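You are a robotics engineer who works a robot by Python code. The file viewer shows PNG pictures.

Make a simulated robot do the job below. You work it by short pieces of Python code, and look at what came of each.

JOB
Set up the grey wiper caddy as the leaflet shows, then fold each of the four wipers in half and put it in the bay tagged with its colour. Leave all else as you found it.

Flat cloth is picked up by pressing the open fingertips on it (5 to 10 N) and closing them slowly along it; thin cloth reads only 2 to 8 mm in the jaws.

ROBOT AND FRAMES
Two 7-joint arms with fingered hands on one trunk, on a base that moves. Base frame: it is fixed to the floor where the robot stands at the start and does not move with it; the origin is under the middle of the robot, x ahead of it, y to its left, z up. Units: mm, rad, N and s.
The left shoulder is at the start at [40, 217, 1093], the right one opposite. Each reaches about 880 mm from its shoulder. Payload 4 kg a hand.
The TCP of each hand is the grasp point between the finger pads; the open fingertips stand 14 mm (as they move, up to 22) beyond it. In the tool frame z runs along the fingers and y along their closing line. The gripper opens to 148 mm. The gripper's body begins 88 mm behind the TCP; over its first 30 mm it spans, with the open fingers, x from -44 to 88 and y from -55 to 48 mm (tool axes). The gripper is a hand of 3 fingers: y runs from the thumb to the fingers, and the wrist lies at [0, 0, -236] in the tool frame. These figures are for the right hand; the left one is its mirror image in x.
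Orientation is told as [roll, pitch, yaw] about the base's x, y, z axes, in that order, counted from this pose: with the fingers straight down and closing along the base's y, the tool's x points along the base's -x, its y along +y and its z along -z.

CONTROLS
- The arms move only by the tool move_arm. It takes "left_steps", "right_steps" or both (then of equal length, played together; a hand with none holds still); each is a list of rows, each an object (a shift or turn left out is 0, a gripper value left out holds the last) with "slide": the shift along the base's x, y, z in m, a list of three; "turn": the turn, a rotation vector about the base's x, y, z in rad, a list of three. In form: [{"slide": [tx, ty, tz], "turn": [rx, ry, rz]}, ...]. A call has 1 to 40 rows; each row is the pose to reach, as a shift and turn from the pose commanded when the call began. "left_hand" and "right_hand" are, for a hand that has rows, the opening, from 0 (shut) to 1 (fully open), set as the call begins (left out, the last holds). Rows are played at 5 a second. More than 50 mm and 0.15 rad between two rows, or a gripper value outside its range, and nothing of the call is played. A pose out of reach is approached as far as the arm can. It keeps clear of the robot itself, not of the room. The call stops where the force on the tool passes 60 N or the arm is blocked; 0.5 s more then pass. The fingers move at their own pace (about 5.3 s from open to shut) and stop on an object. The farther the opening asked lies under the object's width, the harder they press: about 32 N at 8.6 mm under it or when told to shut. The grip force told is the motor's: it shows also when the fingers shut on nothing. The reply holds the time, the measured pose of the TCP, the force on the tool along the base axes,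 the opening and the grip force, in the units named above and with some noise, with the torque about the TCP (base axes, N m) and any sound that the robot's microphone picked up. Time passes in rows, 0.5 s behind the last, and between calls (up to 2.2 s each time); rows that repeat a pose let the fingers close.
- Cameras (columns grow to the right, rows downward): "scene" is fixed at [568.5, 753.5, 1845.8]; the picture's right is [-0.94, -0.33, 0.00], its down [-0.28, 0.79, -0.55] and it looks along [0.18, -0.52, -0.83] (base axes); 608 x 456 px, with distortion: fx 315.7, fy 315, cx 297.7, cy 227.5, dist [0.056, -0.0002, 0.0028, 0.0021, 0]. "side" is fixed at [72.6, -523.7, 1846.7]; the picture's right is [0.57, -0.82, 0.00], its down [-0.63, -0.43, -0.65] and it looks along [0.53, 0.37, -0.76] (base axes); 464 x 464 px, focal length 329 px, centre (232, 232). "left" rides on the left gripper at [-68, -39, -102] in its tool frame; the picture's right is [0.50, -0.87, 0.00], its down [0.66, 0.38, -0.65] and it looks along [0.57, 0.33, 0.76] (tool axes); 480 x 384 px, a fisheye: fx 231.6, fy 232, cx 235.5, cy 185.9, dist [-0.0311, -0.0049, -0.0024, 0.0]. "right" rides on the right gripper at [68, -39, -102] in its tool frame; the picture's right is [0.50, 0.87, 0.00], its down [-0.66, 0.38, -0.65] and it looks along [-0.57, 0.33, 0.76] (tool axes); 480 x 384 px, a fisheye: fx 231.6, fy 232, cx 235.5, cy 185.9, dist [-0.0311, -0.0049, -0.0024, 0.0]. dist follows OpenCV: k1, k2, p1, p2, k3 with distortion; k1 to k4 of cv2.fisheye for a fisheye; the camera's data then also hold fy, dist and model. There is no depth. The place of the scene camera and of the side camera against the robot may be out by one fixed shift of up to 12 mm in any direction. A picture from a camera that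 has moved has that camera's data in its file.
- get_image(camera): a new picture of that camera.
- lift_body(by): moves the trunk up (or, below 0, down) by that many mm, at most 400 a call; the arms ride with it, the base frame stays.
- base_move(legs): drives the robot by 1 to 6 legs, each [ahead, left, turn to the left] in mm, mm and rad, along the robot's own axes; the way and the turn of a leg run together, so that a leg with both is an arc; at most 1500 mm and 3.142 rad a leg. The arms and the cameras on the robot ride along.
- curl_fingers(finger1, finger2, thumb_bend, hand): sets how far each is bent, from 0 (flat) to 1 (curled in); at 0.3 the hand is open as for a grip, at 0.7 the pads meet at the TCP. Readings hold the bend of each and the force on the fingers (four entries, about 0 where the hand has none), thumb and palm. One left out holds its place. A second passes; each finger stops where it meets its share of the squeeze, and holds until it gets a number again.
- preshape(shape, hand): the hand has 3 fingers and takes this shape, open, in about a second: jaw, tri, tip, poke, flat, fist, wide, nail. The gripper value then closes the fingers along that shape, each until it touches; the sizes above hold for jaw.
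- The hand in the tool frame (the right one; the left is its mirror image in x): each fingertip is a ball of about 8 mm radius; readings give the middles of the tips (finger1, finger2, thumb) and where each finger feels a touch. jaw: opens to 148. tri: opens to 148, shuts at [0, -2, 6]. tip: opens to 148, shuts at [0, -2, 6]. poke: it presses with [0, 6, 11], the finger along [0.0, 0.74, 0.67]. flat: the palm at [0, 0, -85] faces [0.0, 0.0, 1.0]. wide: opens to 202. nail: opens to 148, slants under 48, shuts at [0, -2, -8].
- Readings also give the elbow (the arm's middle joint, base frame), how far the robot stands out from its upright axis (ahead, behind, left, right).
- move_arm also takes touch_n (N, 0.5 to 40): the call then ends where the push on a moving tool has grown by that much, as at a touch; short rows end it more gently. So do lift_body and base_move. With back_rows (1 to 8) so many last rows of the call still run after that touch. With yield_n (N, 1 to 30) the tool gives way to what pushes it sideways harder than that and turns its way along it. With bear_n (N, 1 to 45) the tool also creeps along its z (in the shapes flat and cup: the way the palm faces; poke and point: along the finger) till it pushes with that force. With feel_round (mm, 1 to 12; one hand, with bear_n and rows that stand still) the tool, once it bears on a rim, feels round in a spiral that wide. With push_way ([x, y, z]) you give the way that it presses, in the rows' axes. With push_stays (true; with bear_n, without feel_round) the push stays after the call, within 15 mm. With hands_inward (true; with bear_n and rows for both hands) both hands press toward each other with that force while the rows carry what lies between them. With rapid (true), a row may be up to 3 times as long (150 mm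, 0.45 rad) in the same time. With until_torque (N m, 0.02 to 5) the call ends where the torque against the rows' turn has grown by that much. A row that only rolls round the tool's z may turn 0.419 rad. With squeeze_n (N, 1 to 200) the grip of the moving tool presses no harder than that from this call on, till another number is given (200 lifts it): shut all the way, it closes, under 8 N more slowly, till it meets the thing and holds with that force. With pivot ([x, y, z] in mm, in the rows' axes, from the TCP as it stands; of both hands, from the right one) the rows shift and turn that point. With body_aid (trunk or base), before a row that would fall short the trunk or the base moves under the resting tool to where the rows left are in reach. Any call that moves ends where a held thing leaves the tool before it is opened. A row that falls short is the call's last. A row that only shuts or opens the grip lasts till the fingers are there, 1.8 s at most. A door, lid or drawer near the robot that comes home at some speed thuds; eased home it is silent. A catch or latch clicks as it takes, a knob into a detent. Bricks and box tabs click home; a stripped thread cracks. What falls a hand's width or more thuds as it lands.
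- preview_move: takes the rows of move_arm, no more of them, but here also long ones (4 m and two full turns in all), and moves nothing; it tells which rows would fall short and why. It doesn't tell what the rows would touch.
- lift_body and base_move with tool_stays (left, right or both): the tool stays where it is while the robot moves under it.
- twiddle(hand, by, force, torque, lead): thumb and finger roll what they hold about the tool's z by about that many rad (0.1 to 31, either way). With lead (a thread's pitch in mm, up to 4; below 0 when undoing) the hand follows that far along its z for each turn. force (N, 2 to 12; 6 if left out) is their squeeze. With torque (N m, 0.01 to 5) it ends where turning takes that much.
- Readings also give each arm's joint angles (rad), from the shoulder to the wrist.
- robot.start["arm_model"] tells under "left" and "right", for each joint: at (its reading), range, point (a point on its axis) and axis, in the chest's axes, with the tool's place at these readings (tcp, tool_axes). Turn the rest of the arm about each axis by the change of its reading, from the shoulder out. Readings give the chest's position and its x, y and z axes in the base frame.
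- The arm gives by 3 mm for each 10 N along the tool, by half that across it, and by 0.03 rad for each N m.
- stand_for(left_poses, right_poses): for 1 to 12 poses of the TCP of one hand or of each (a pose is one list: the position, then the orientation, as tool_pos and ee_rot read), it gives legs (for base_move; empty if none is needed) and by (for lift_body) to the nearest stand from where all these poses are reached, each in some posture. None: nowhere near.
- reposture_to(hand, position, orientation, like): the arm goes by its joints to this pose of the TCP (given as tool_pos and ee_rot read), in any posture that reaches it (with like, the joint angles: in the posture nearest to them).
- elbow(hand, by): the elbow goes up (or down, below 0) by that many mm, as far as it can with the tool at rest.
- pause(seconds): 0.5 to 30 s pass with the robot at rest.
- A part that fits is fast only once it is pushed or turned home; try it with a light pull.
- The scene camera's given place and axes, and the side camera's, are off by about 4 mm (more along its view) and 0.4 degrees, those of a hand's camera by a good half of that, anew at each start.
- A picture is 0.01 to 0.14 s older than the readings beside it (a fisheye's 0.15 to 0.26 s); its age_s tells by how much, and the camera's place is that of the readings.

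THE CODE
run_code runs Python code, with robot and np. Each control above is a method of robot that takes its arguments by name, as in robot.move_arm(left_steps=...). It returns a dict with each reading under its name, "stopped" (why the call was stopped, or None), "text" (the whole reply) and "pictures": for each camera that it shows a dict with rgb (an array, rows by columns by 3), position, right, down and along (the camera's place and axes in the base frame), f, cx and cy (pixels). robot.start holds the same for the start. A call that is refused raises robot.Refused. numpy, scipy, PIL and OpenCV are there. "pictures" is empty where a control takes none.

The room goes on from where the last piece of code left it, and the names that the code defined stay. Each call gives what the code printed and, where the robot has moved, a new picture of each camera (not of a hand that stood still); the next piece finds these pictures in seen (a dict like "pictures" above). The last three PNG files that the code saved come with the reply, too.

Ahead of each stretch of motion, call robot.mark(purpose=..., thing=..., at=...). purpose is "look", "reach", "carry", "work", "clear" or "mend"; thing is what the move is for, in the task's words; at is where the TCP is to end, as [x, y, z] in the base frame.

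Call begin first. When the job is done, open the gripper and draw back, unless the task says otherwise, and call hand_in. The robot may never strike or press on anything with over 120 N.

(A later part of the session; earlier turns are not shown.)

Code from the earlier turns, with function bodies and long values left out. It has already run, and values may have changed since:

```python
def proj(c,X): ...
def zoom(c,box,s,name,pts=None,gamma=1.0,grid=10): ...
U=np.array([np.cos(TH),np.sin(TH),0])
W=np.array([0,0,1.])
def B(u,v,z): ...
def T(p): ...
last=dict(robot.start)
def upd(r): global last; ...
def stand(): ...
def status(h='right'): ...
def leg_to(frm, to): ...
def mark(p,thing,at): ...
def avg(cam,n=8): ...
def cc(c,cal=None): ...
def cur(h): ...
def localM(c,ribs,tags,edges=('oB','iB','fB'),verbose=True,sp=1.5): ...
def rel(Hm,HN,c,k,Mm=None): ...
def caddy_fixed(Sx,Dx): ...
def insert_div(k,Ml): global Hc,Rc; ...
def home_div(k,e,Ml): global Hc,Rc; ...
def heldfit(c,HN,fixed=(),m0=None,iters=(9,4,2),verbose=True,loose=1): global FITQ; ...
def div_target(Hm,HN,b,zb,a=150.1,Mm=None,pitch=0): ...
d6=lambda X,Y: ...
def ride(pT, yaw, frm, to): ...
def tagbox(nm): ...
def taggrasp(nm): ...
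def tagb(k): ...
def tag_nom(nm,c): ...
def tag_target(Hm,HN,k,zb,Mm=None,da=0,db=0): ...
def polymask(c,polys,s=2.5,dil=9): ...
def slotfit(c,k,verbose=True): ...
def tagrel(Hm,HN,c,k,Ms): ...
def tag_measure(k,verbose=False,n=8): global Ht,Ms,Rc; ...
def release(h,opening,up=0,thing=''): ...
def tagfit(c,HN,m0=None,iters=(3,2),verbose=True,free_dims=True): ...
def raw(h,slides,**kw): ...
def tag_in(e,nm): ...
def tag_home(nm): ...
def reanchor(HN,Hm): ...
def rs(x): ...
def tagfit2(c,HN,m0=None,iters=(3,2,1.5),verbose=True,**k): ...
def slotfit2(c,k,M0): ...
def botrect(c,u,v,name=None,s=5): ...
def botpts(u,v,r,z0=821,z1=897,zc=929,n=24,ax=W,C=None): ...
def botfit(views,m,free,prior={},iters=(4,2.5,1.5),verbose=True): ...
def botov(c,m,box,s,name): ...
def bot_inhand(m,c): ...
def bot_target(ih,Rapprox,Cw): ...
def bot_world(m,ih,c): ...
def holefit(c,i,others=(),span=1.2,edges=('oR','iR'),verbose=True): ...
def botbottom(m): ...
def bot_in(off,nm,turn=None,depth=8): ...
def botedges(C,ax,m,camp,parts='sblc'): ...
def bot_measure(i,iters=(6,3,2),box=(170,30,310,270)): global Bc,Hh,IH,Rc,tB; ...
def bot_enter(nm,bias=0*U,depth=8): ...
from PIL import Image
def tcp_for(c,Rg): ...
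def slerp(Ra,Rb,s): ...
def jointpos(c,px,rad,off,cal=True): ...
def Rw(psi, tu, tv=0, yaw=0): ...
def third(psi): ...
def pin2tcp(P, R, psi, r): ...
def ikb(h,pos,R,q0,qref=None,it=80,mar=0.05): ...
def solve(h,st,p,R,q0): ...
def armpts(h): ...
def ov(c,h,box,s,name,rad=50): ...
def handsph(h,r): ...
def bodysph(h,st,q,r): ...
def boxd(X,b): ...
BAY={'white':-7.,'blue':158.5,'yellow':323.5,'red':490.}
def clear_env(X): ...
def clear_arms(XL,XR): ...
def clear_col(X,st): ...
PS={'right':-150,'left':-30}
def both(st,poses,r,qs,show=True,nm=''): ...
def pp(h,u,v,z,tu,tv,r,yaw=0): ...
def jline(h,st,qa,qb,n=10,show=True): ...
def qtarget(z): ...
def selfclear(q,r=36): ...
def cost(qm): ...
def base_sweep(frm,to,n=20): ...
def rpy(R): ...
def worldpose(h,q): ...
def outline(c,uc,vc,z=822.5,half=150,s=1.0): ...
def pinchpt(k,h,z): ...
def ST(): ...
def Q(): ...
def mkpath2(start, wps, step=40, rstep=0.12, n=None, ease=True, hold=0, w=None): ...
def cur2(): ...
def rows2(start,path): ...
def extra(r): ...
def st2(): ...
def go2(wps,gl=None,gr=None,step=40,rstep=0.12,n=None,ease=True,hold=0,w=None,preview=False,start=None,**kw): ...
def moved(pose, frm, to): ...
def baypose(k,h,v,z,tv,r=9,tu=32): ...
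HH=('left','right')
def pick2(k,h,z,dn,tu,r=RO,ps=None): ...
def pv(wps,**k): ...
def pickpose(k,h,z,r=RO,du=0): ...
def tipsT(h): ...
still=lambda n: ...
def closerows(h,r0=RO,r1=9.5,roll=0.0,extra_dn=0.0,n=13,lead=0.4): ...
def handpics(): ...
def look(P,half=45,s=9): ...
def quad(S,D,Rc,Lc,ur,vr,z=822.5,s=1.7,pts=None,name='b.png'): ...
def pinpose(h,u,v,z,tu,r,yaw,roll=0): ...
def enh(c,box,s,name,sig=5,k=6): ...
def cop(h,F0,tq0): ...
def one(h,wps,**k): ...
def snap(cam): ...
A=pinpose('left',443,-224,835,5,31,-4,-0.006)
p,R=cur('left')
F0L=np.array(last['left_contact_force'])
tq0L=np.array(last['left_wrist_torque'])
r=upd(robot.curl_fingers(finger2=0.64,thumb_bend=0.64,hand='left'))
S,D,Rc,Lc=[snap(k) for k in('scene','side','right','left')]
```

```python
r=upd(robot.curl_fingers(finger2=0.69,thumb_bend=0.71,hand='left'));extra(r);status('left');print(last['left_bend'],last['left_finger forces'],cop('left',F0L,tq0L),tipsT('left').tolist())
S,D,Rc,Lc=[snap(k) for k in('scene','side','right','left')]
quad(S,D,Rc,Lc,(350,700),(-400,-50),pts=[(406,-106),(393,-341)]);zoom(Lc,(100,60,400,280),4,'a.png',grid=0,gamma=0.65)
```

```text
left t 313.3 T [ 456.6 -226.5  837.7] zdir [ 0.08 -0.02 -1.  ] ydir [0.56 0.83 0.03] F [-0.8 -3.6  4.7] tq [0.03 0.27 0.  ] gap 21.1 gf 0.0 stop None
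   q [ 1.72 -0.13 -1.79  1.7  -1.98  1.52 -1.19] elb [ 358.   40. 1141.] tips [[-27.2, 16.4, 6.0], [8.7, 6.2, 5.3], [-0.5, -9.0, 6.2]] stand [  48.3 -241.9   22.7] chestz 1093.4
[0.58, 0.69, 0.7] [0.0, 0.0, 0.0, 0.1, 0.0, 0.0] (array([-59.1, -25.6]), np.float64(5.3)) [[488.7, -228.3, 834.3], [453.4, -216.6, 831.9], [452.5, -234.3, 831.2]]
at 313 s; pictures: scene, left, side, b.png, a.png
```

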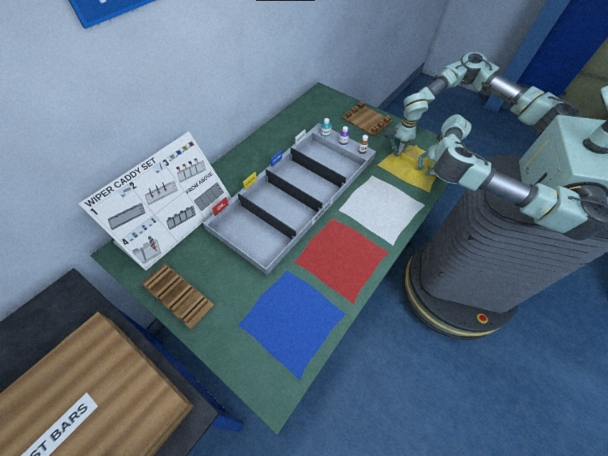

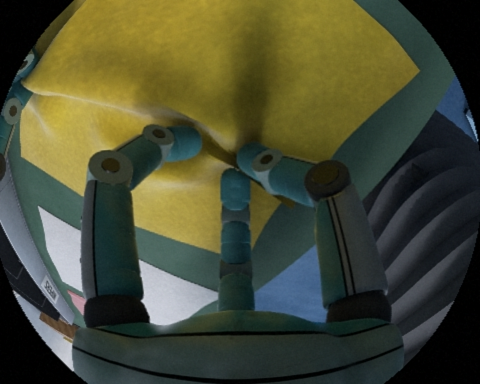

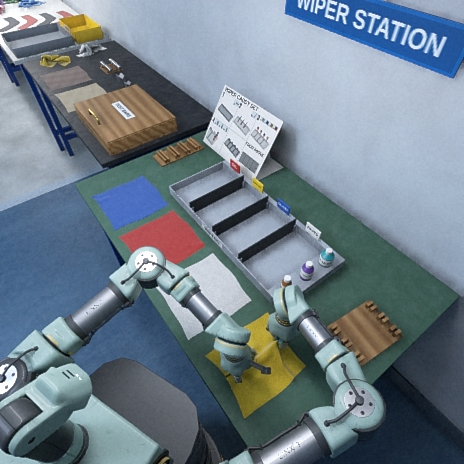

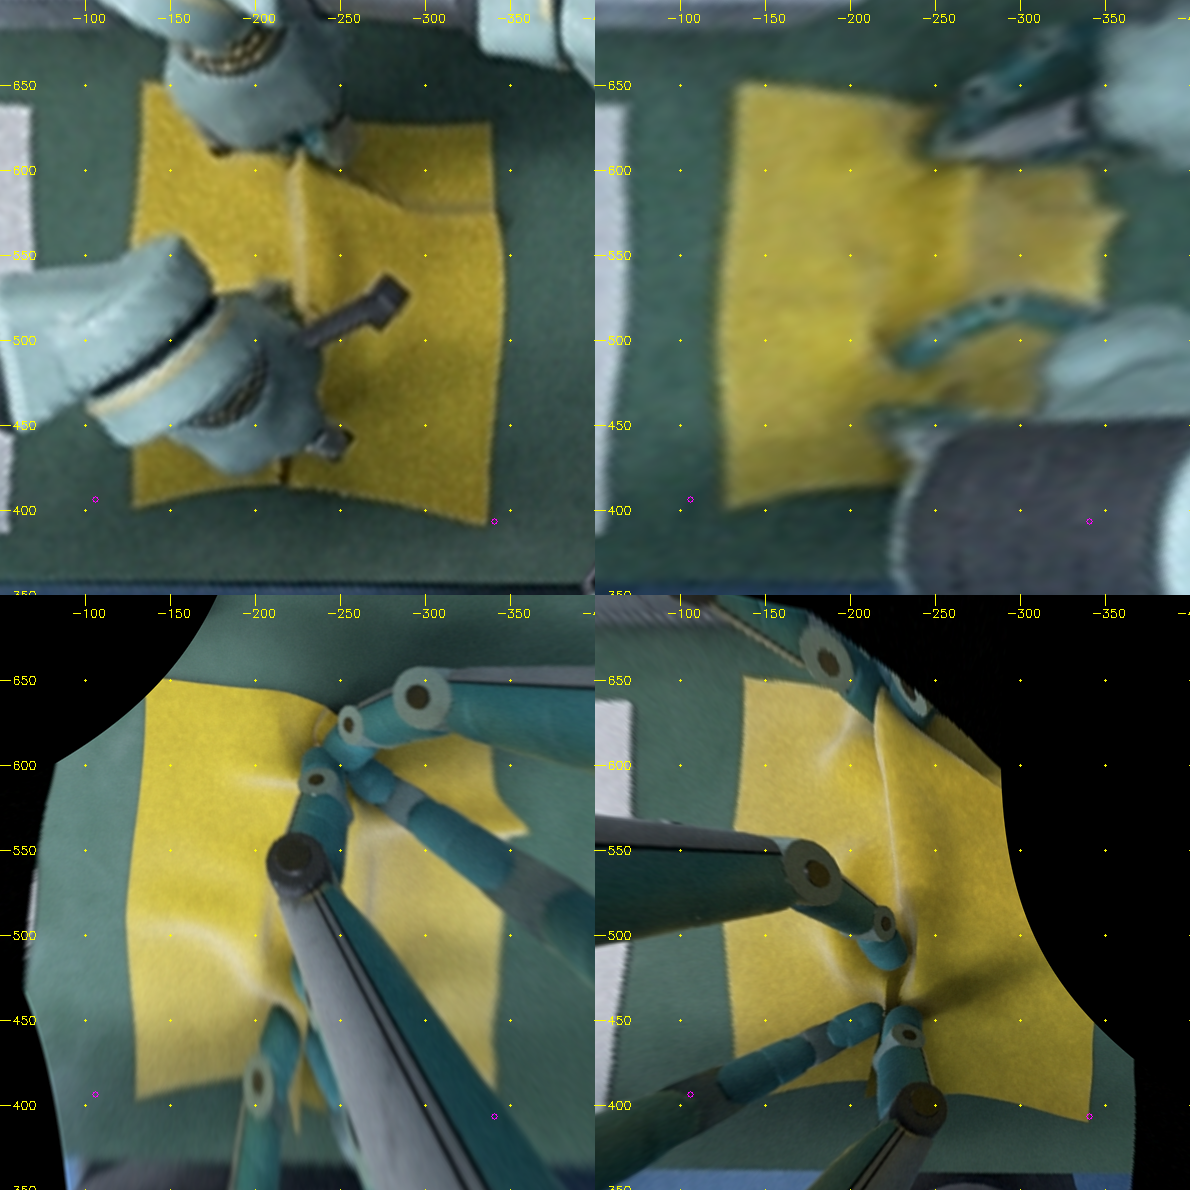

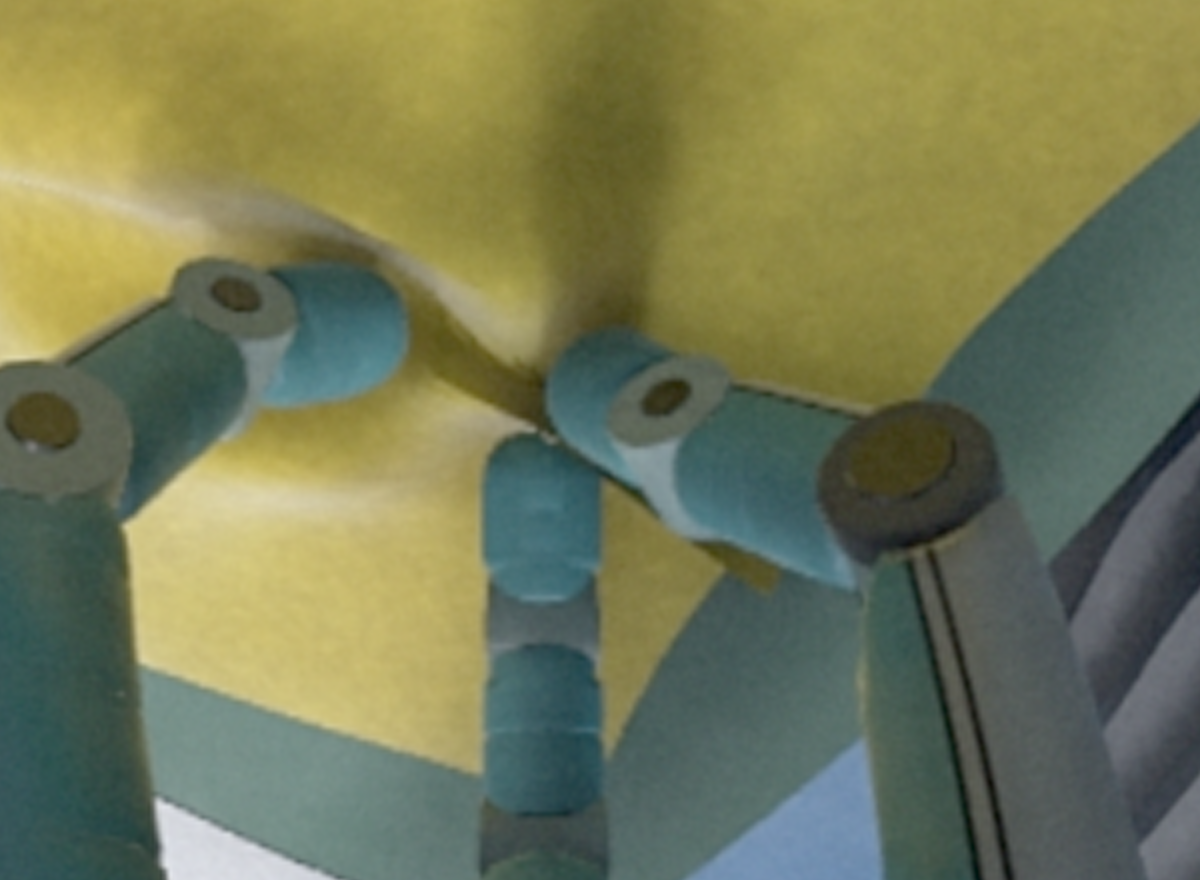

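```python
r=upd(robot.curl_fingers(finger2=0.71,thumb_bend=0.725,hand='left'));extra(r);status('left');print(last['left_bend'],last['left_finger forces'])
mark('work','yellow wiper',cur('right')[0]+30*W)
zsL=(3,9,18,28,37,43,45,45);zsR=(0,2,7,14,21,26,27,27)
r=upd(robot.move_arm(left_steps=[{'slide':[float(x)/1000 for x in z*W-z/45*6*U]} for z in zsL],right_steps=[{'slide':[0,0,z/1000]} for z in zsR]));extra(r);st2()
S,D,Rc,Lc=[snap(k) for k in('scene','side','right','left')]
zoom(Lc,(0,0,440,300),3,'a.png',grid=0,gamma=0.65);zoom(Rc,(0,0,340,320),3,'b.png',grid=0)
```

```text
left t 314.2 T [ 456.6 -226.3  837.5] zdir [ 0.08 -0.02 -1.  ] ydir [0.56 0.83 0.03] F [-0.8 -3.4  4.6] tq [0.06 0.2  0.  ] gap 21.1 gf 0.1 stop None
   q [ 1.72 -0.13 -1.8   1.7  -1.98  1.52 -1.18] elb [ 358.   40. 1142.] tips [[-27.2, 16.4, 6.0], [6.6, 4.6, 5.9], [-0.5, -9.0, 6.2]] stand [  48.4 -241.8   22.7] chestz 1093.4
[0.58, 0.7, 0.7] [0.1, 0.1, 0.1, 0.0, 0.0, 0.2]
left t 316.1 T [ 452.  -224.7  880.5] zdir [ 0.09 -0.01 -1.  ] ydir [0.56 0.83 0.04] F [ 0.6 -0.4 -0.3] tq [ 0.08  0.09 -0.03] gap 20.4 gf 0.1 stop None
   q [ 1.81 -0.12 -1.74  1.73 -1.92  1.57 -1.2 ] elb [ 351.   43. 1173.] tips [[-27.2, 16.4, 6.0], [7.5, 6.4, 6.0], [0.3, -7.2, 4.7]] stand [  48.3 -241.8   22.7] chestz 1093.4
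   ff [0.0, 0.0, 0.1, 0.1, 0.0, 0.0] meanF [-1.75, -2.99, 4.67]
right t 316.1 T [ 614.6 -236.5  879.4] zdir [ 0.01 -0.01 -1.  ] ydir [ 0.43 -0.91  0.01] F [-0.8 -0.2 -0.4] tq [ 0.02 -0.12 -0.01] gap 0.0 gf 14.6 stop None
   q [ 1.79  0.68 -1.83  1.7  -1.97  1.72 -1.16] elb [ 522. -503. 1152.] tips [[2.8, 0.7, 5.2], [-7.6, 2.6, 7.9], [0.3, -8.7, 7.3]] stand [  48.3 -241.8   22.7] chestz 1093.4
   ff [0.0, 0.0, 0.0, 0.0, 0.0, 0.1] meanF [0.34, -0.64, 0.26]
at 318 s; pictures: scene, right, left, side, a.png, b.png
```

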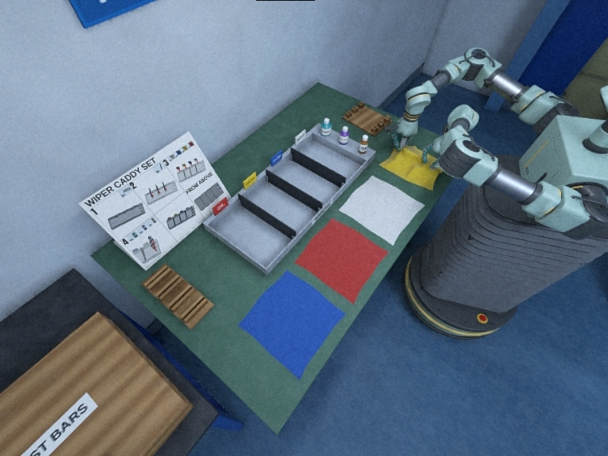

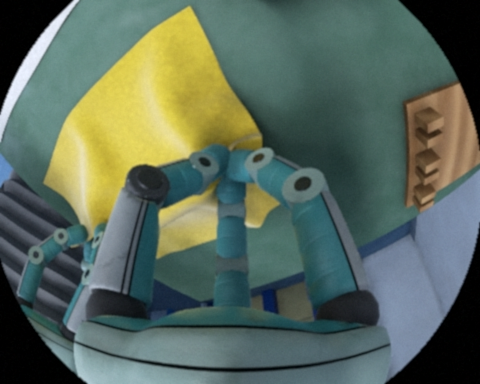

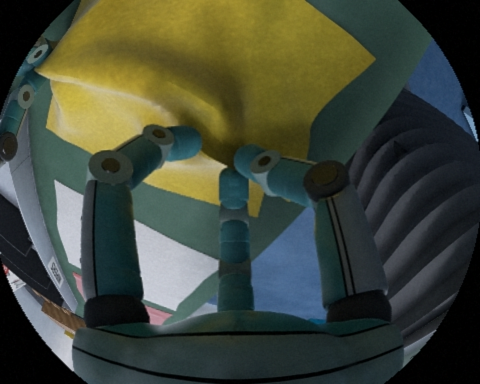

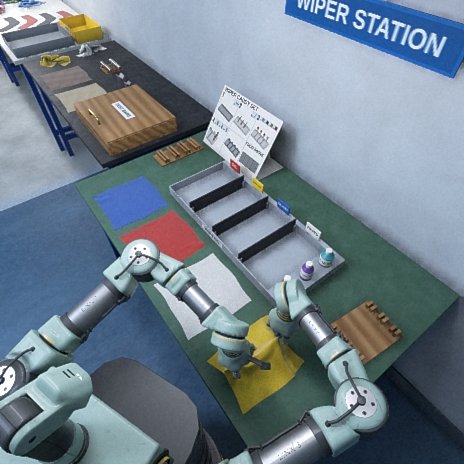

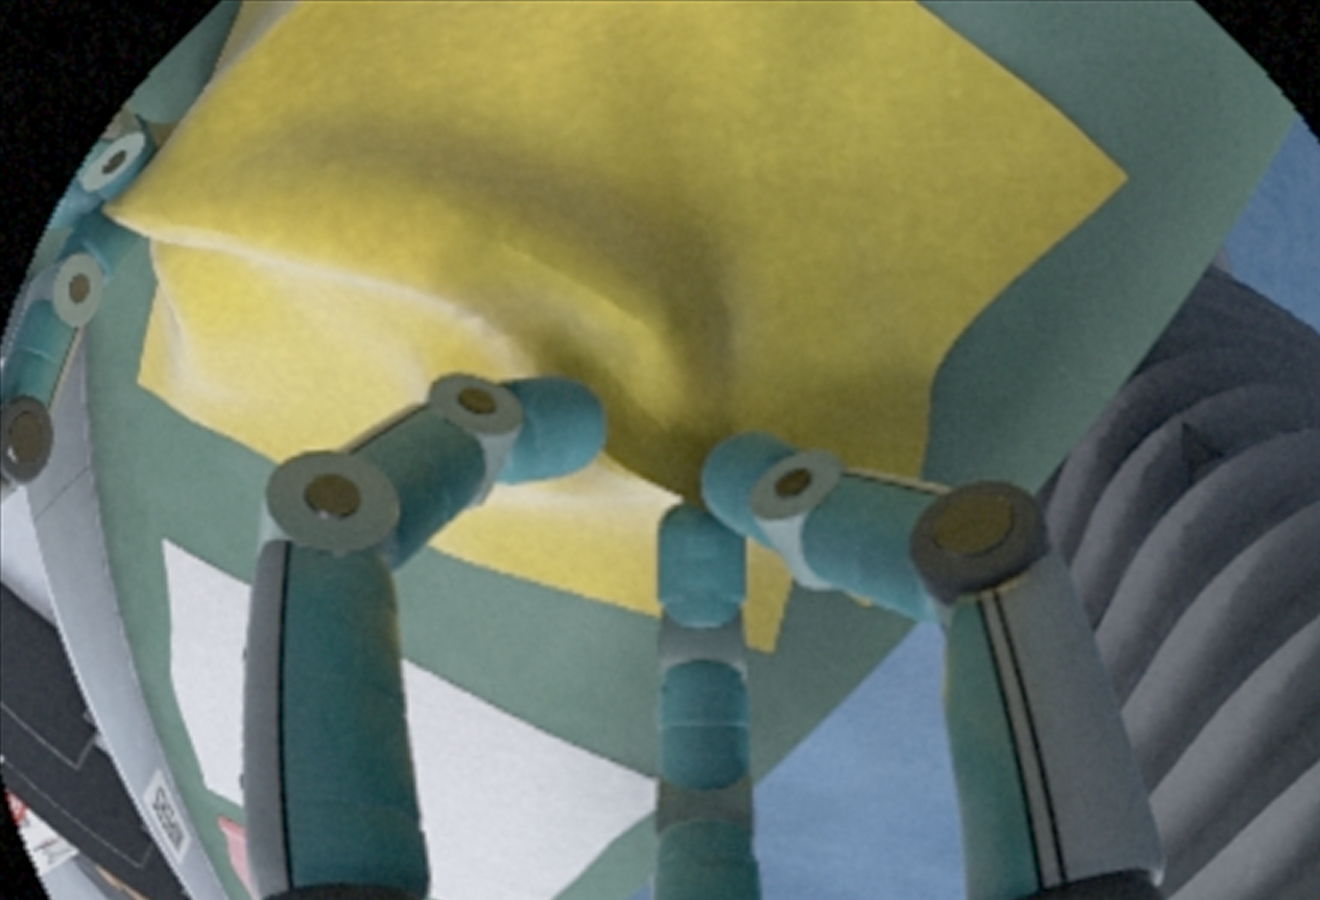

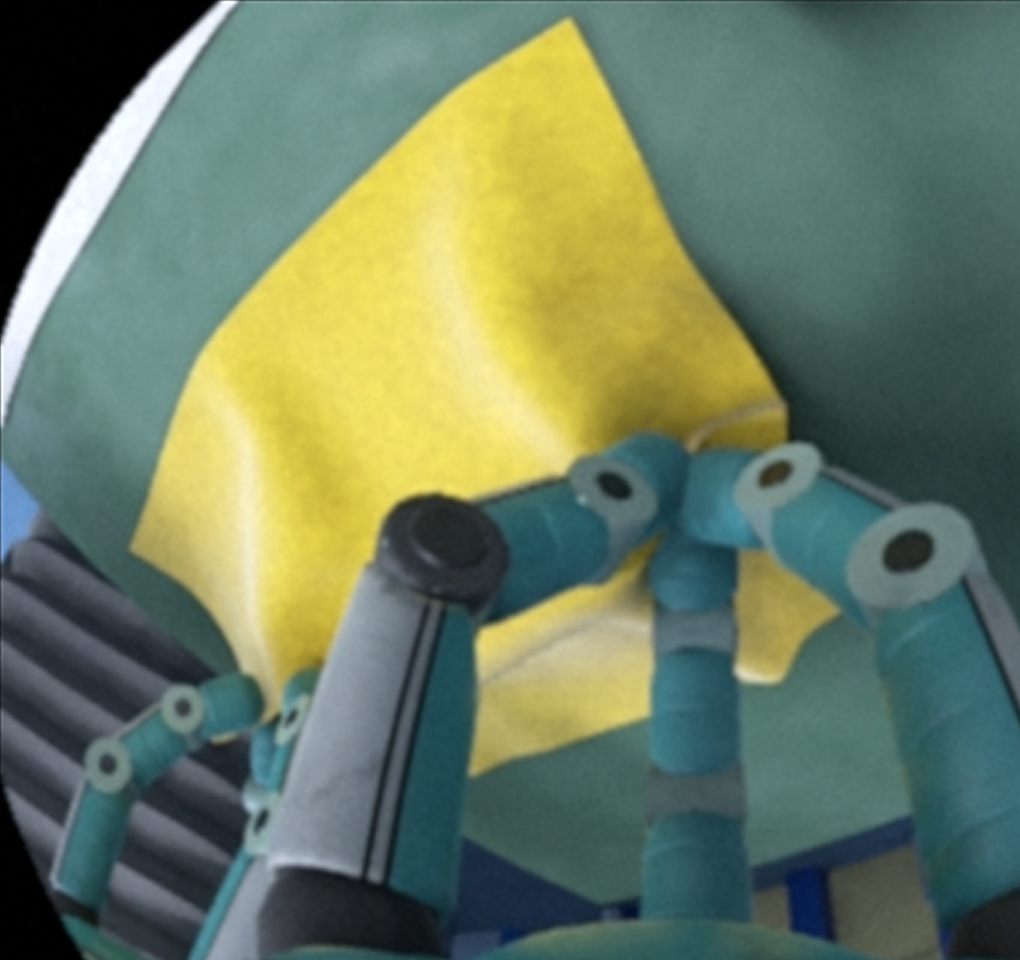

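```python
def grippt(h):
    p,R=cur(h);t=np.array(last[h+'_fingertips']);g=(t[1]+t[2])/2;return g,T(p+R@g)
GP={}
for h in HH: GP[h],w=grippt(h);print(h,GP[h],w)
def gpose(h,u,v,z,tu,tv=0,yaw=0):
    R=Rw(PS[h],tu,tv,yaw);return B(u,v,z)-R@GP[h],R
SP=169
def laywps(k,tL=30,tR=28,uc=830):
    vb=BAY[k];o=[]
    for v,zL,zR,tvL,tvR in ((52,1012,1020,0,13),(72,945,955,0,13),(38,912,922,-8,8),(0,880,892,-15,1),(-33,850,866,-22,-4)):
        o.append({'left':gpose('left',uc-SP/2,vb+v,zL,tL,tvL),'right':gpose('right',uc+SP/2,vb+v,zR,tR,tvR)})
    return o
s0=cur2()
for hd,dv,tL,tR in ((23,-12,30,28),(23,0,30,28),(23,5,30,30),(26,-15,32,27),(23,0,33,29)):
    sq=(104,BAY['yellow']+dv,hd,1094);print(sq,tL,tR)
    w=laywps('yellow',tL,tR);qs=Q()
    for i in (0,1,4):
        qs=both(sq,w[i],9,qs,nm=str(i))
    w0={'left':gpose('left',441,-229,1022,5),'right':gpose('right',610,-229,1030,1)}
    print(pv([w0]+[{h:moved(x[h],stand(),sq) for h in HH} for x in w]))
```

```text
left [ 3.9  -0.4   5.35] [ 448.89 -222.89  874.8 ]
right [-3.65 -3.05  7.6 ] [ 610.13 -235.3   871.69]
(104, 311.5, 23, 1094) 30 28
   0 left e 0 sw 610 [ 1.9  -0.27 -1.72  0.87 -1.95  1.44 -1.72] elb [ 401.  536. 1203.] ('div2', np.float64(111.9)) col 277.2
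   0 right e 0 sw 632 [ 1.82  0.34 -1.71  0.62 -1.96  1.45 -1.76] elb [ 574.  177. 1180.] ('div2', np.float64(123.6)) col 332.4
     arms (np.float64(33.6), 34, 39)
   1 left e 0 sw 595 [ 1.79 -0.2  -1.77  1.   -2.02  1.33 -1.6 ] elb [ 408.  566. 1168.] ('div2', np.float64(43.0)) col 254.0
   1 right e 0 sw 627 [ 1.72  0.33 -1.7   0.67 -1.98  1.33 -1.64] elb [ 580.  181. 1145.] ('div2', np.float64(55.6)) col 309.3
     arms (np.float64(44.2), 34, 39)
   4 left e 0 sw 600 [ 1.5  -0.26 -1.64  0.96 -2.06  1.02 -1.37] elb [ 416.  549. 1069.] ('front', np.float64(2.6)) col 192.0
   4 right e 0 sw 610 [ 1.65  0.46 -1.87  0.86 -2.14  1.34 -1.59] elb [ 586.  133. 1116.] ('div1', np.float64(0.7)) col 301.0
     arms (np.float64(47.2), 34, 40)
(21, ['every row is in reach'])
(104, 323.5, 23, 1094) 30 28
   0 left e 0 sw 613 [ 1.9  -0.31 -1.72  0.84 -1.95  1.44 -1.73] elb [ 402.  537. 1202.] ('div2', np.float64(111.8)) col 274.0
   0 right e 0 sw 628 [ 1.83  0.38 -1.71  0.67 -1.96  1.45 -1.75] elb [ 575.  174. 1181.] ('div2', np.float64(123.6)) col 335.7
     arms (np.float64(34.1), 34, 39)
   1 left e 0 sw 598 [ 1.79 -0.23 -1.77  0.98 -2.02  1.34 -1.59] elb [ 409.  567. 1168.] ('div2', np.float64(43.0)) col 251.2
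   1 right e 0 sw 623 [ 1.72  0.37 -1.7   0.73 -1.99  1.33 -1.62] elb [ 582.  179. 1146.] ('div2', np.float64(55.6)) col 312.5
     arms (np.float64(44.7), 34, 39)
   4 left e 0 sw 603 [ 1.5  -0.29 -1.64  0.93 -2.06  1.02 -1.37] elb [ 417.  549. 1069.] ('front', np.float64(2.7)) col 188.2
   4 right e 0 sw 607 [ 1.66  0.49 -1.87  0.9  -2.14  1.34 -1.59] elb [ 586.  134. 1117.] ('div1', np.float64(0.7)) col 304.2
     arms (np.float64(47.2), 34, 40)
(21, ['every row is in reach'])
(104, 328.5, 23, 1094) 30 30
   0 left e 0 sw 614 [ 1.9  -0.32 -1.72  0.82 -1.94  1.45 -1.73] elb [ 402.  537. 1201.] ('div2', np.float64(111.8)) col 272.6
   0 right e 0 sw 619 [ 1.83  0.42 -1.71  0.78 -2.    1.41 -1.66] elb [ 577.  161. 1181.] ('div2', np.float64(123.6)) col 336.8
     arms (np.float64(31.2), 34, 39)
   1 left e 0 sw 599 [ 1.79 -0.24 -1.77  0.97 -2.02  1.34 -1.59] elb [ 410.  568. 1167.] ('div2', np.float64(43.0)) col 250.0
   1 right e 0 sw 614 [ 1.72  0.42 -1.7   0.82 -2.04  1.3  -1.54] elb [ 583.  168. 1145.] ('div2', np.float64(55.7)) col 313.1
     arms (np.float64(40.5), 34, 40)
   4 left e 0 sw 605 [ 1.5  -0.3  -1.64  0.92 -2.06  1.02 -1.37] elb [ 417.  549. 1069.] ('front', np.float64(2.7)) col 186.5
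   4 right e 0 sw 598 [ 1.66  0.53 -1.88  0.97 -2.19  1.32 -1.53] elb [ 586.  126. 1118.] ('div1', np.float64(-0.1)) col 304.8
     arms (np.float64(41.3), 34, 40)
(21, ['every row is in reach'])
(104, 308.5, 26, 1094) 32 27
   0 left e 0 sw 611 [ 1.89 -0.32 -1.7   0.86 -1.97  1.4  -1.72] elb [ 391.  532. 1199.] ('div2', np.float64(111.8)) col 269.1
   0 right e 0 sw 626 [ 1.84  0.42 -1.72  0.7  -1.96  1.47 -1.72] elb [ 584.  166. 1183.] ('div2', np.float64(123.6)) col 341.8
     arms (np.float64(39.4), 34, 39)
   1 left e 0 sw 597 [ 1.78 -0.25 -1.76  0.98 -2.04  1.3  -1.59] elb [ 398.  562. 1164.] ('div2', np.float64(43.0)) col 246.0
   1 right e 0 sw 621 [ 1.73  0.42 -1.71  0.75 -1.99  1.35 -1.6 ] elb [ 591.  171. 1147.] ('div2', np.float64(55.6)) col 318.6
     arms (np.float64(49.9), 34, 39)
   4 left e 0 sw 603 [ 1.48 -0.31 -1.64  0.93 -2.08  1.   -1.37] elb [ 405.  542. 1065.] ('front', np.float64(0.6)) col 181.7
   4 right e 0 sw 604 [ 1.67  0.54 -1.89  0.92 -2.14  1.37 -1.58] elb [ 596.  127. 1120.] ('div1', np.float64(1.1)) col 310.9
     arms (np.float64(53.5), 34, 40)
(21, ['every row is in reach'])
(104, 323.5, 23, 1094) 33 29
   0 left e 0 sw 602 [ 1.9  -0.27 -1.72  0.94 -2.    1.4  -1.62] elb [ 401.  551. 1203.] ('div2', np.float64(111.8)) col 273.5
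   0 right e 0 sw 624 [ 1.83  0.39 -1.71  0.72 -1.98  1.43 -1.7 ] elb [ 576.  168. 1181.] ('div2', np.float64(123.6)) col 335.7
     arms (np.float64(34.9), 34, 39)
   1 left e 0 sw 586 [ 1.79 -0.2  -1.77  1.06 -2.09  1.3  -1.5 ] elb [ 408.  578. 1168.] ('div2', np.float64(43.0)) col 249.4
   1 right e 0 sw 620 [ 1.72  0.39 -1.7   0.77 -2.01  1.32 -1.58] elb [ 582.  173. 1145.] ('div2', np.float64(55.6)) col 312.3
     arms (np.float64(45.4), 34, 39)
   4 left e 0 sw 594 [ 1.49 -0.26 -1.65  1.01 -2.16  0.99 -1.25] elb [ 416.  558. 1066.] ('front', np.float64(-0.5)) col 185.6
   4 right e 0 sw 603 [ 1.66  0.51 -1.88  0.93 -2.16  1.33 -1.56] elb [ 586.  129. 1118.] ('div1', np.float64(0.3)) col 303.9
     arms (np.float64(48.0), 34, 40)
(21, ['every row is in reach'])
at 318 s; pictures: scene, side
```

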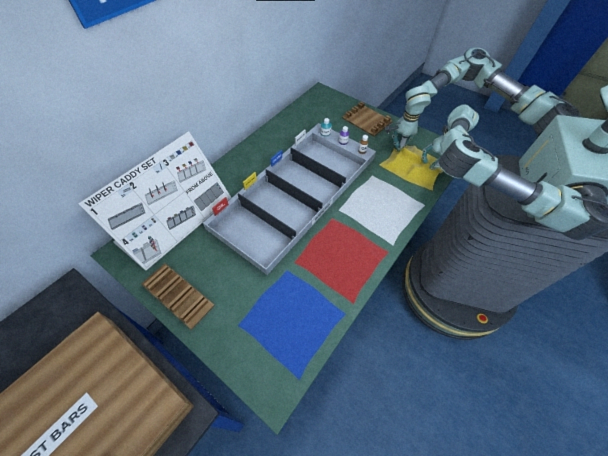

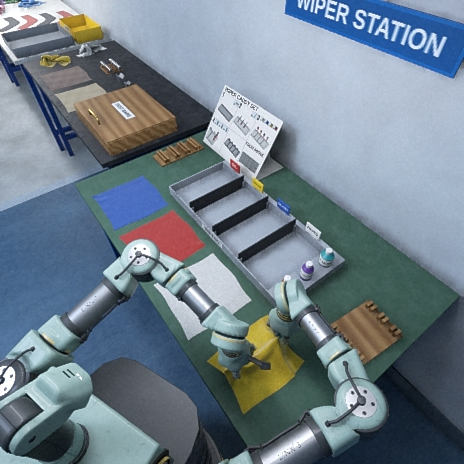

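```python
w0={'left':gpose('left',441.5,-227,1024,8),'right':gpose('right',609.5,-231,1030,5)}
mark('work','yellow wiper',w0['right'][0])
r=go2([w0],step=22,hold=1)
S,D,Rc,Lc=[snap(k) for k in('scene','side','right','left')]
def zz(c,P,half,s,nm):
    x,y=proj(cc(c),np.array([P]))[0];x=int(x);y=int(y);zoom(c,(x-half-8,y-half,x+half+8,y+half),s,nm,grid=0)
zz(S,B(525,-229,960),50,9,'s.png');zz(D,B(525,-229,960),65,7,'d.png')
Image.fromarray(np.hstack([Lc['rgb'],Rc['rgb']])).resize((1728,691),Image.LANCZOS).save('h.png')
```

```text
left t 320.9 T [ 444.6 -229.2 1029.6] zdir [ 0.14 -0.   -0.99] ydir [0.49 0.87 0.07] F [ 0.3 -0.3  0. ] tq [ 0.05  0.04 -0.02] gap 20.4 gf 0.0 stop None
   q [ 2.09 -0.09 -1.56  1.66 -1.74  1.75 -1.28] elb [ 314.   37. 1272.] tips [[-27.2, 16.4, 6.0], [7.5, 6.4, 6.0], [0.4, -6.5, 4.8]] stand [  48.3 -241.8   22.7] chestz 1093.3
   ff [0.0, 0.0, 0.0, 0.0, 0.0, 0.0] meanF [-1.75, -2.99, 4.67]
right t 320.9 T [ 613.6 -232.5 1038.1] zdir [ 0.09 -0.   -1.  ] ydir [ 0.5  -0.87  0.04] F [-0.3  0.2 -1.1] tq [-0.03 -0.02 -0.01] gap 0.0 gf 14.3 stop None
   q [ 2.11  0.63 -1.83  1.61 -1.87  1.97 -1.41] elb [ 494. -496. 1247.] tips [[2.8, 0.7, 5.2], [-7.6, 2.6, 7.9], [0.3, -8.7, 7.3]] stand [  48.3 -241.8   22.7] chestz 1093.3
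   ff [0.0, 0.1, 0.0, 0.0, 0.1, 0.0] meanF [0.34, -0.64, 0.26]
at 323 s; pictures: scene, right, left, side, s.png, d.png, h.png
```

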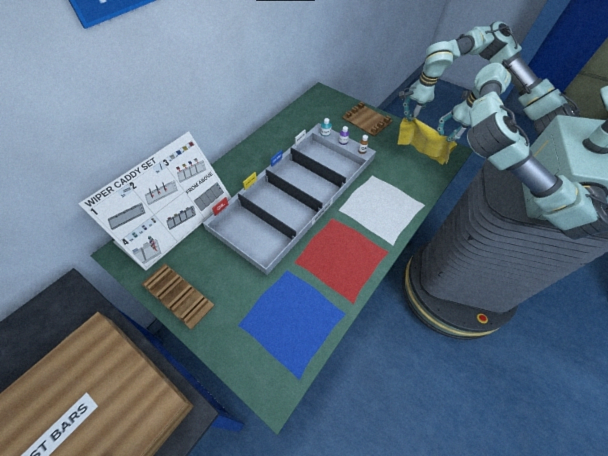

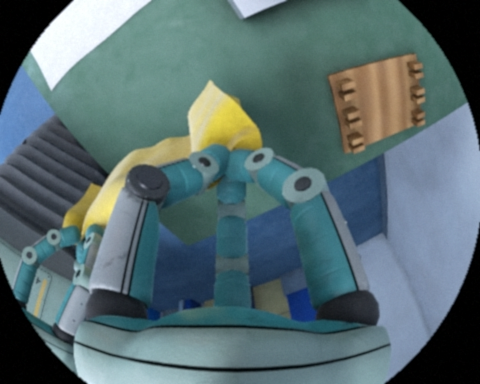

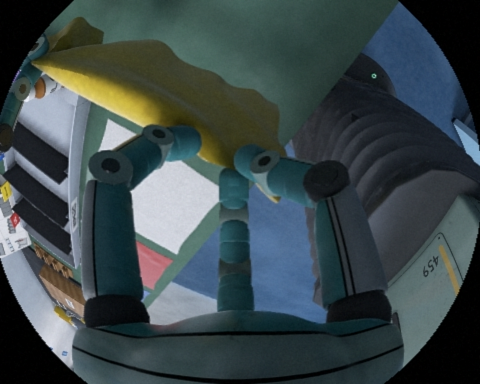

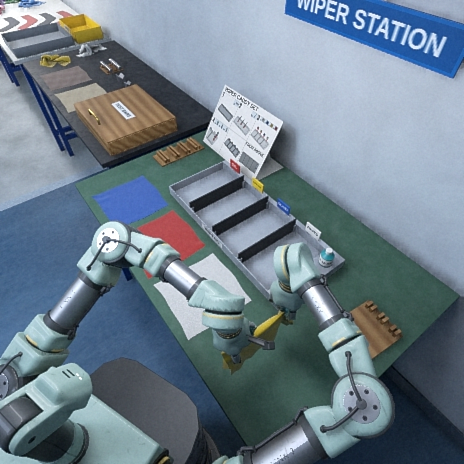

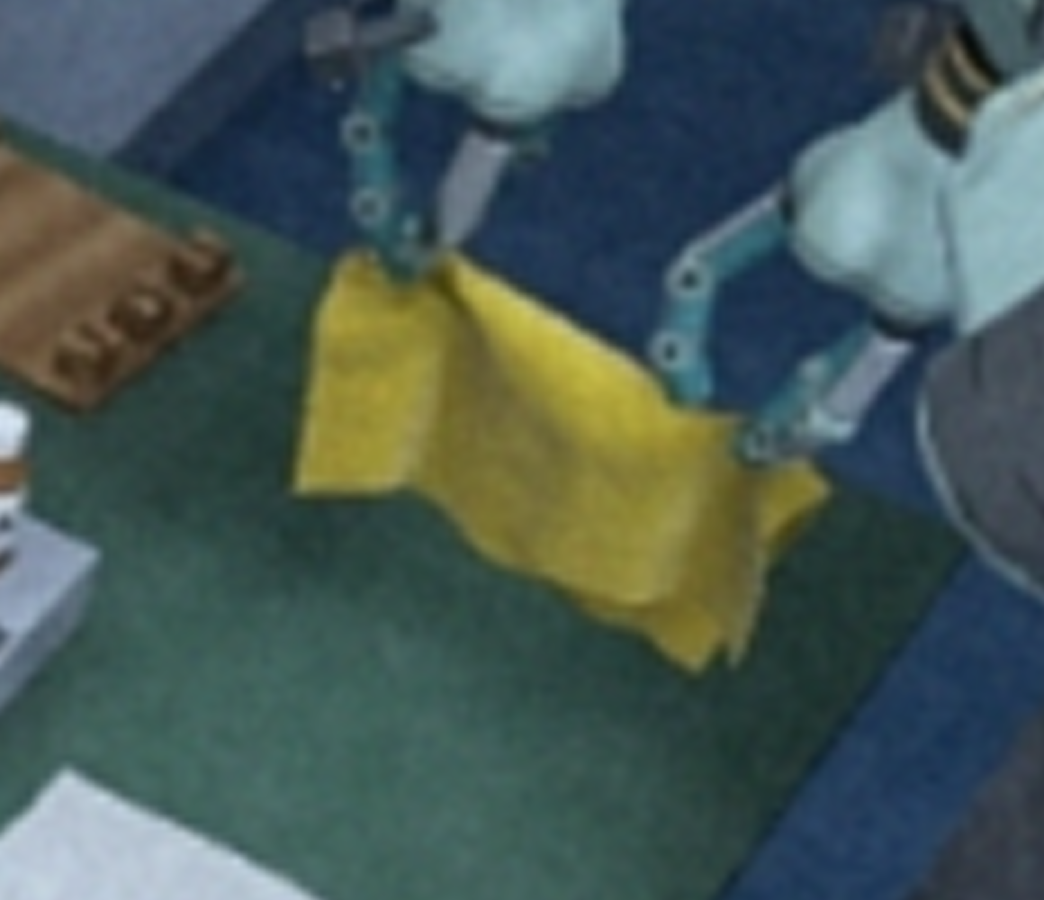

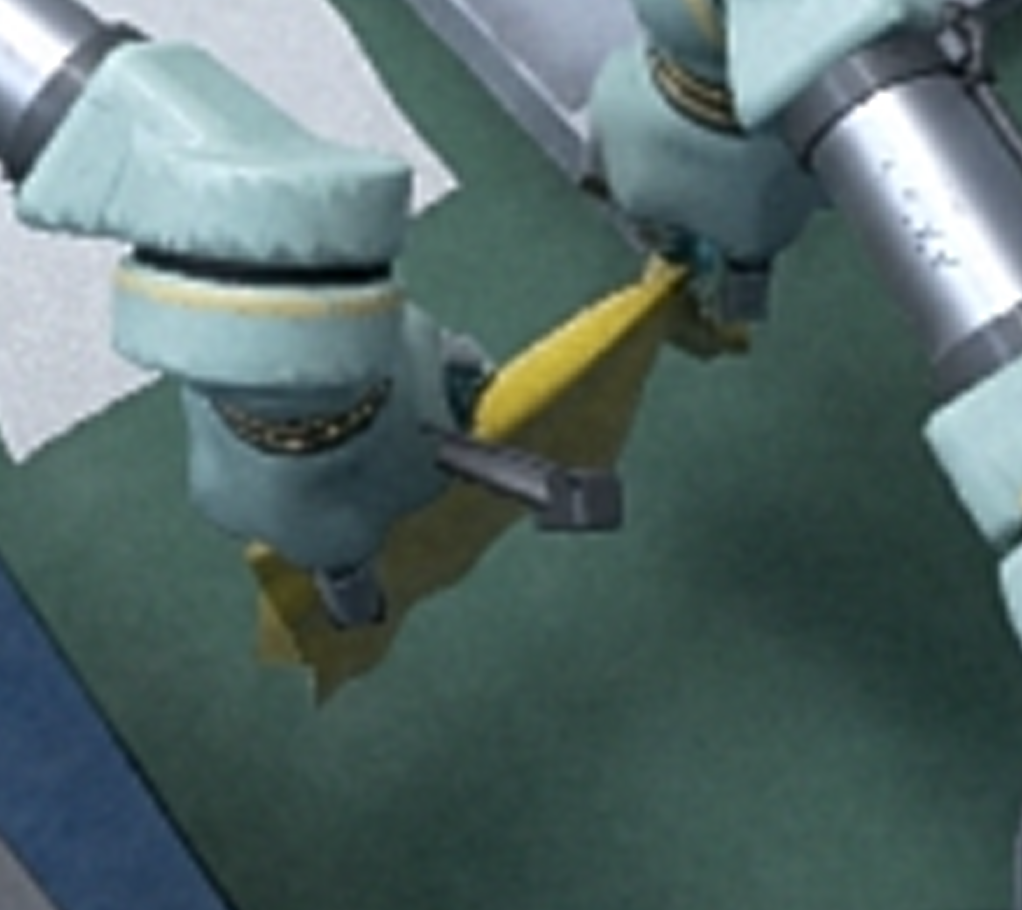

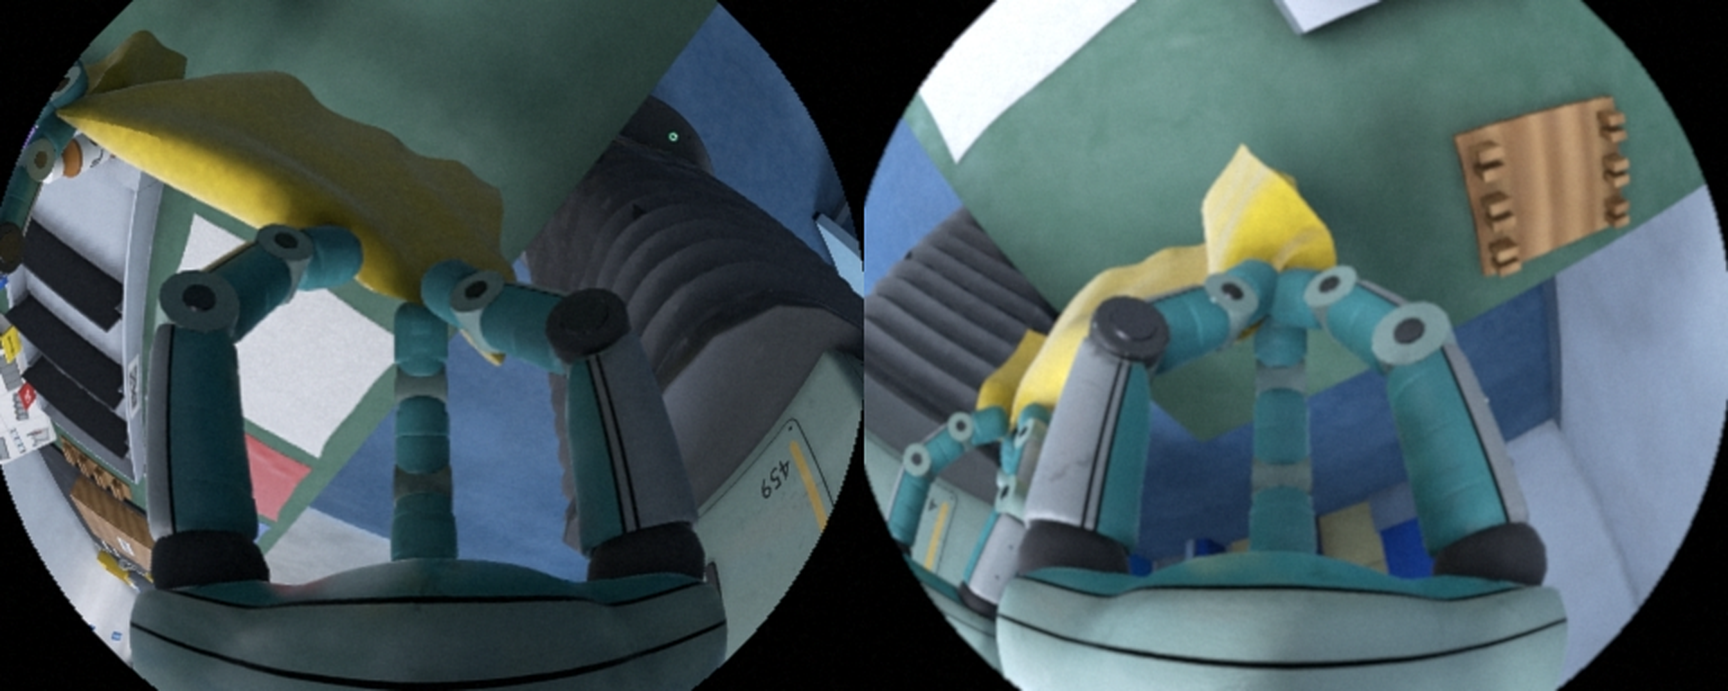

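```python
sq=(102,BAY['yellow']-2,23)
mark('carry','yellow wiper',laywps('yellow',30,29)[-1]['right'][0])
r=upd(robot.base_move(legs=[leg_to(stand(),sq)]));extra(r);st2()
```

```text
left t 326.4 T [ 497.8  336.3 1029.8] zdir [ 0.14 -0.   -0.99] ydir [0.49 0.87 0.07] F [ 0.6 -0.2 -0.2] tq [ 0.04  0.09 -0.01] gap 20.4 gf 0.1 stop None
   q [ 2.09 -0.09 -1.56  1.66 -1.74  1.75 -1.28] elb [ 367.  603. 1272.] tips [[-27.2, 16.4, 6.0], [7.5, 6.4, 6.0], [0.4, -6.5, 4.8]] stand [104.1 321.7  22.9] chestz 1093.4
   ff [0.1, 0.0, 0.0, 0.1, 0.0, 0.0] meanF [-1.75, -2.99, 4.67]
right t 326.4 T [ 666.9  334.2 1037.7] zdir [ 0.09 -0.   -1.  ] ydir [ 0.5  -0.86  0.04] F [-0.7 -0.4  0. ] tq [ 0.07 -0.09  0.01] gap 0.0 gf 15.0 stop None
   q [ 2.11  0.63 -1.83  1.61 -1.87  1.96 -1.41] elb [ 549.   70. 1247.] tips [[2.8, 0.7, 5.2], [-7.6, 2.6, 7.9], [0.3, -8.7, 7.3]] stand [104.1 321.7  22.9] chestz 1093.4
   ff [0.1, 0.0, 0.0, 0.0, 0.1, 0.0] meanF [0.34, -0.64, 0.26]
at 328 s; pictures: scene, right, left, side
```

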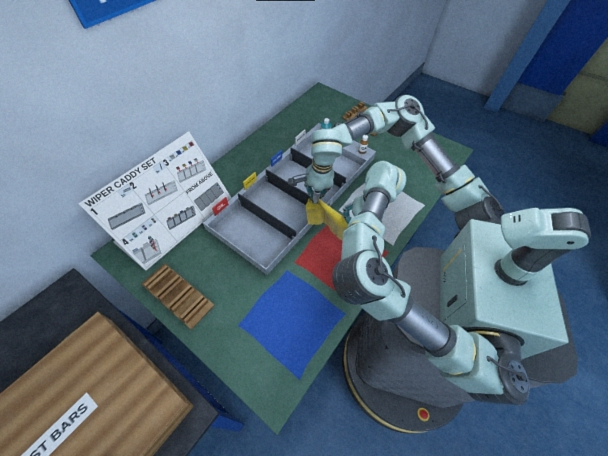

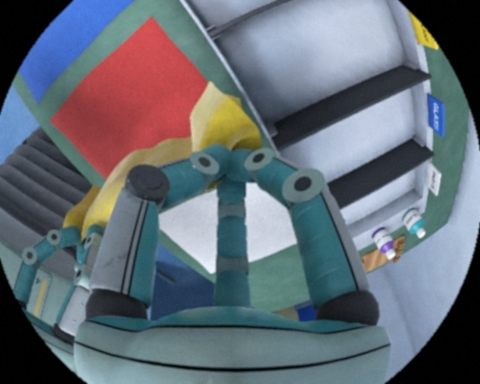

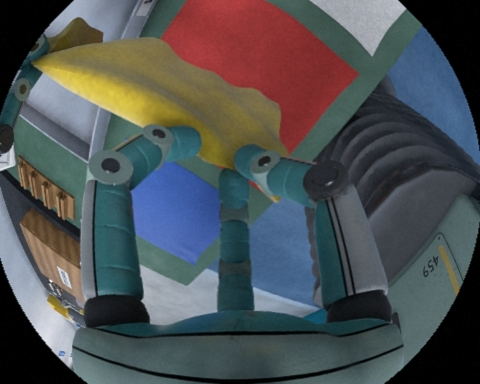

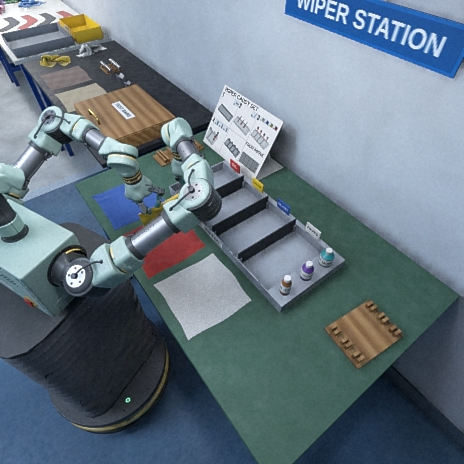

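```python
SP=167
def lp(k,v,zL,zR,tvL,tvR,tL=30,tR=29,uc=830,sp=None):
    sp=sp or SP;vb=BAY[k]
    return {'left':gpose('left',uc-sp/2,vb+v,zL,tL,tvL),'right':gpose('right',uc+sp/2,vb+v,zR,tR,tvR)}
wps=[lp('yellow',36,1022,1028,0,9,22,20,uc=735,sp=166),lp('yellow',50,1002,1009,0,13,uc=826,sp=166),lp('yellow',64,960,968,0,13)]
s0=cur2();res=pv(wps+[lp('yellow',38,912,922,-8,8),lp('yellow',-31,852,867,-22,-4)]);print(res)
if res[1]==['every row is in reach']:
    r=go2(wps,step=26,hold=1,w=[1,1,1.3],start=s0)
    pics={k:dict(v,name=k) for k,v in r['pictures'].items()};print(list(pics))
```

```text
(13, ['every row is in reach'])
left t 332.5 T [746.7 386.4 966. ] zdir [ 0.5   0.   -0.86] ydir [0.43 0.87 0.25] F [-0.5  0.3 -0.1] tq [-0.03 -0.03 -0.07] gap 20.4 gf 0.0 stop None
   q [ 1.85 -0.23 -1.78  1.01 -1.98  1.34 -1.57] elb [ 407.  565. 1184.] tips [[-27.2, 16.4, 6.0], [7.5, 6.4, 6.0], [0.4, -6.5, 4.8]] stand [104.1 321.7  22.9] chestz 1093.4
   ff [0.0, 0.0, 0.0, 0.1, 0.0, 0.0] meanF [-1.75, -2.99, 4.67]
right t 332.5 T [913.9 385.2 976.3] zdir [ 0.48  0.2  -0.85] ydir [ 0.44 -0.9   0.04] F [ 0.2 -0.2 -1.6] tq [ 0.1  -0.08  0.08] gap 0.0 gf 14.0 stop None
   q [ 1.77  0.44 -1.73  0.88 -2.02  1.34 -1.54] elb [ 584.  153. 1159.] tips [[2.8, 0.7, 5.2], [-7.6, 2.6, 7.9], [0.3, -8.7, 7.3]] stand [104.1 321.7  22.9] chestz 1093.4
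   ff [0.0, 0.0, 0.1, 0.1, 0.0, 0.0] meanF [0.34, -0.64, 0.26]
[]
at 333 s; pictures: scene, right, left, side
```

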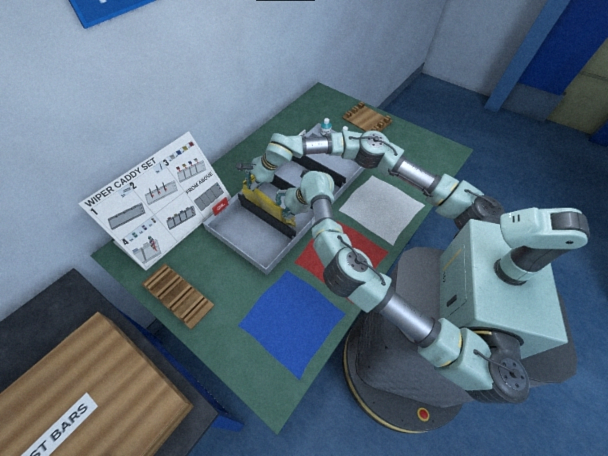

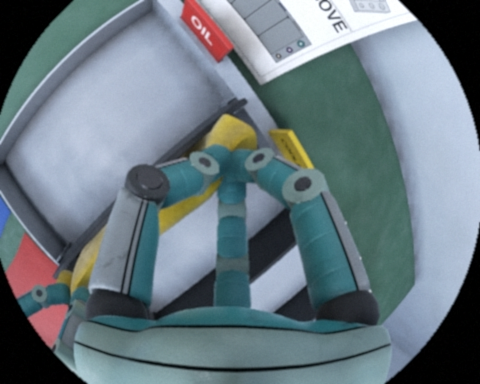

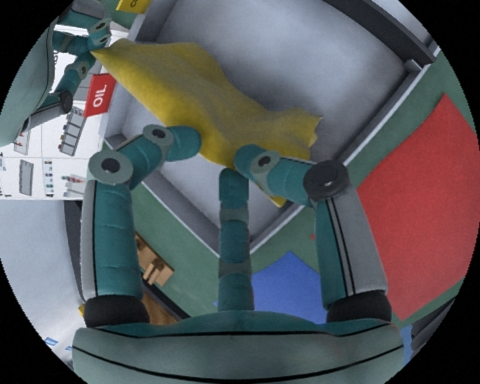

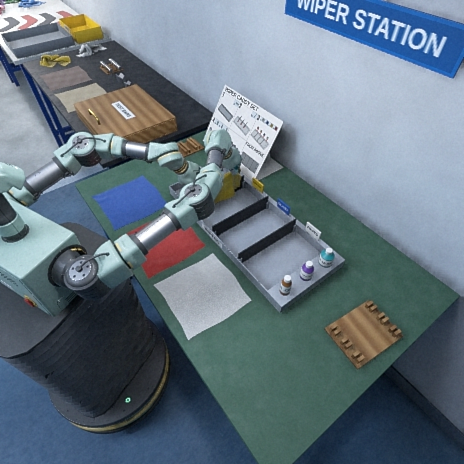

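```python
def sn(k): return dict(seen[k],name=k)
S,D,Rc,Lc=[sn(k) for k in('scene','side','right','left')]
zoom(Lc,(60,0,400,260),3.6,'a.png',grid=20,gamma=0.65)
zz(S,B(830,390,900),36,12,'s.png');zz(D,B(830,390,900),36,12,'d.png')
```

```text
at 333 s; pictures: a.png, s.png, d.png
```

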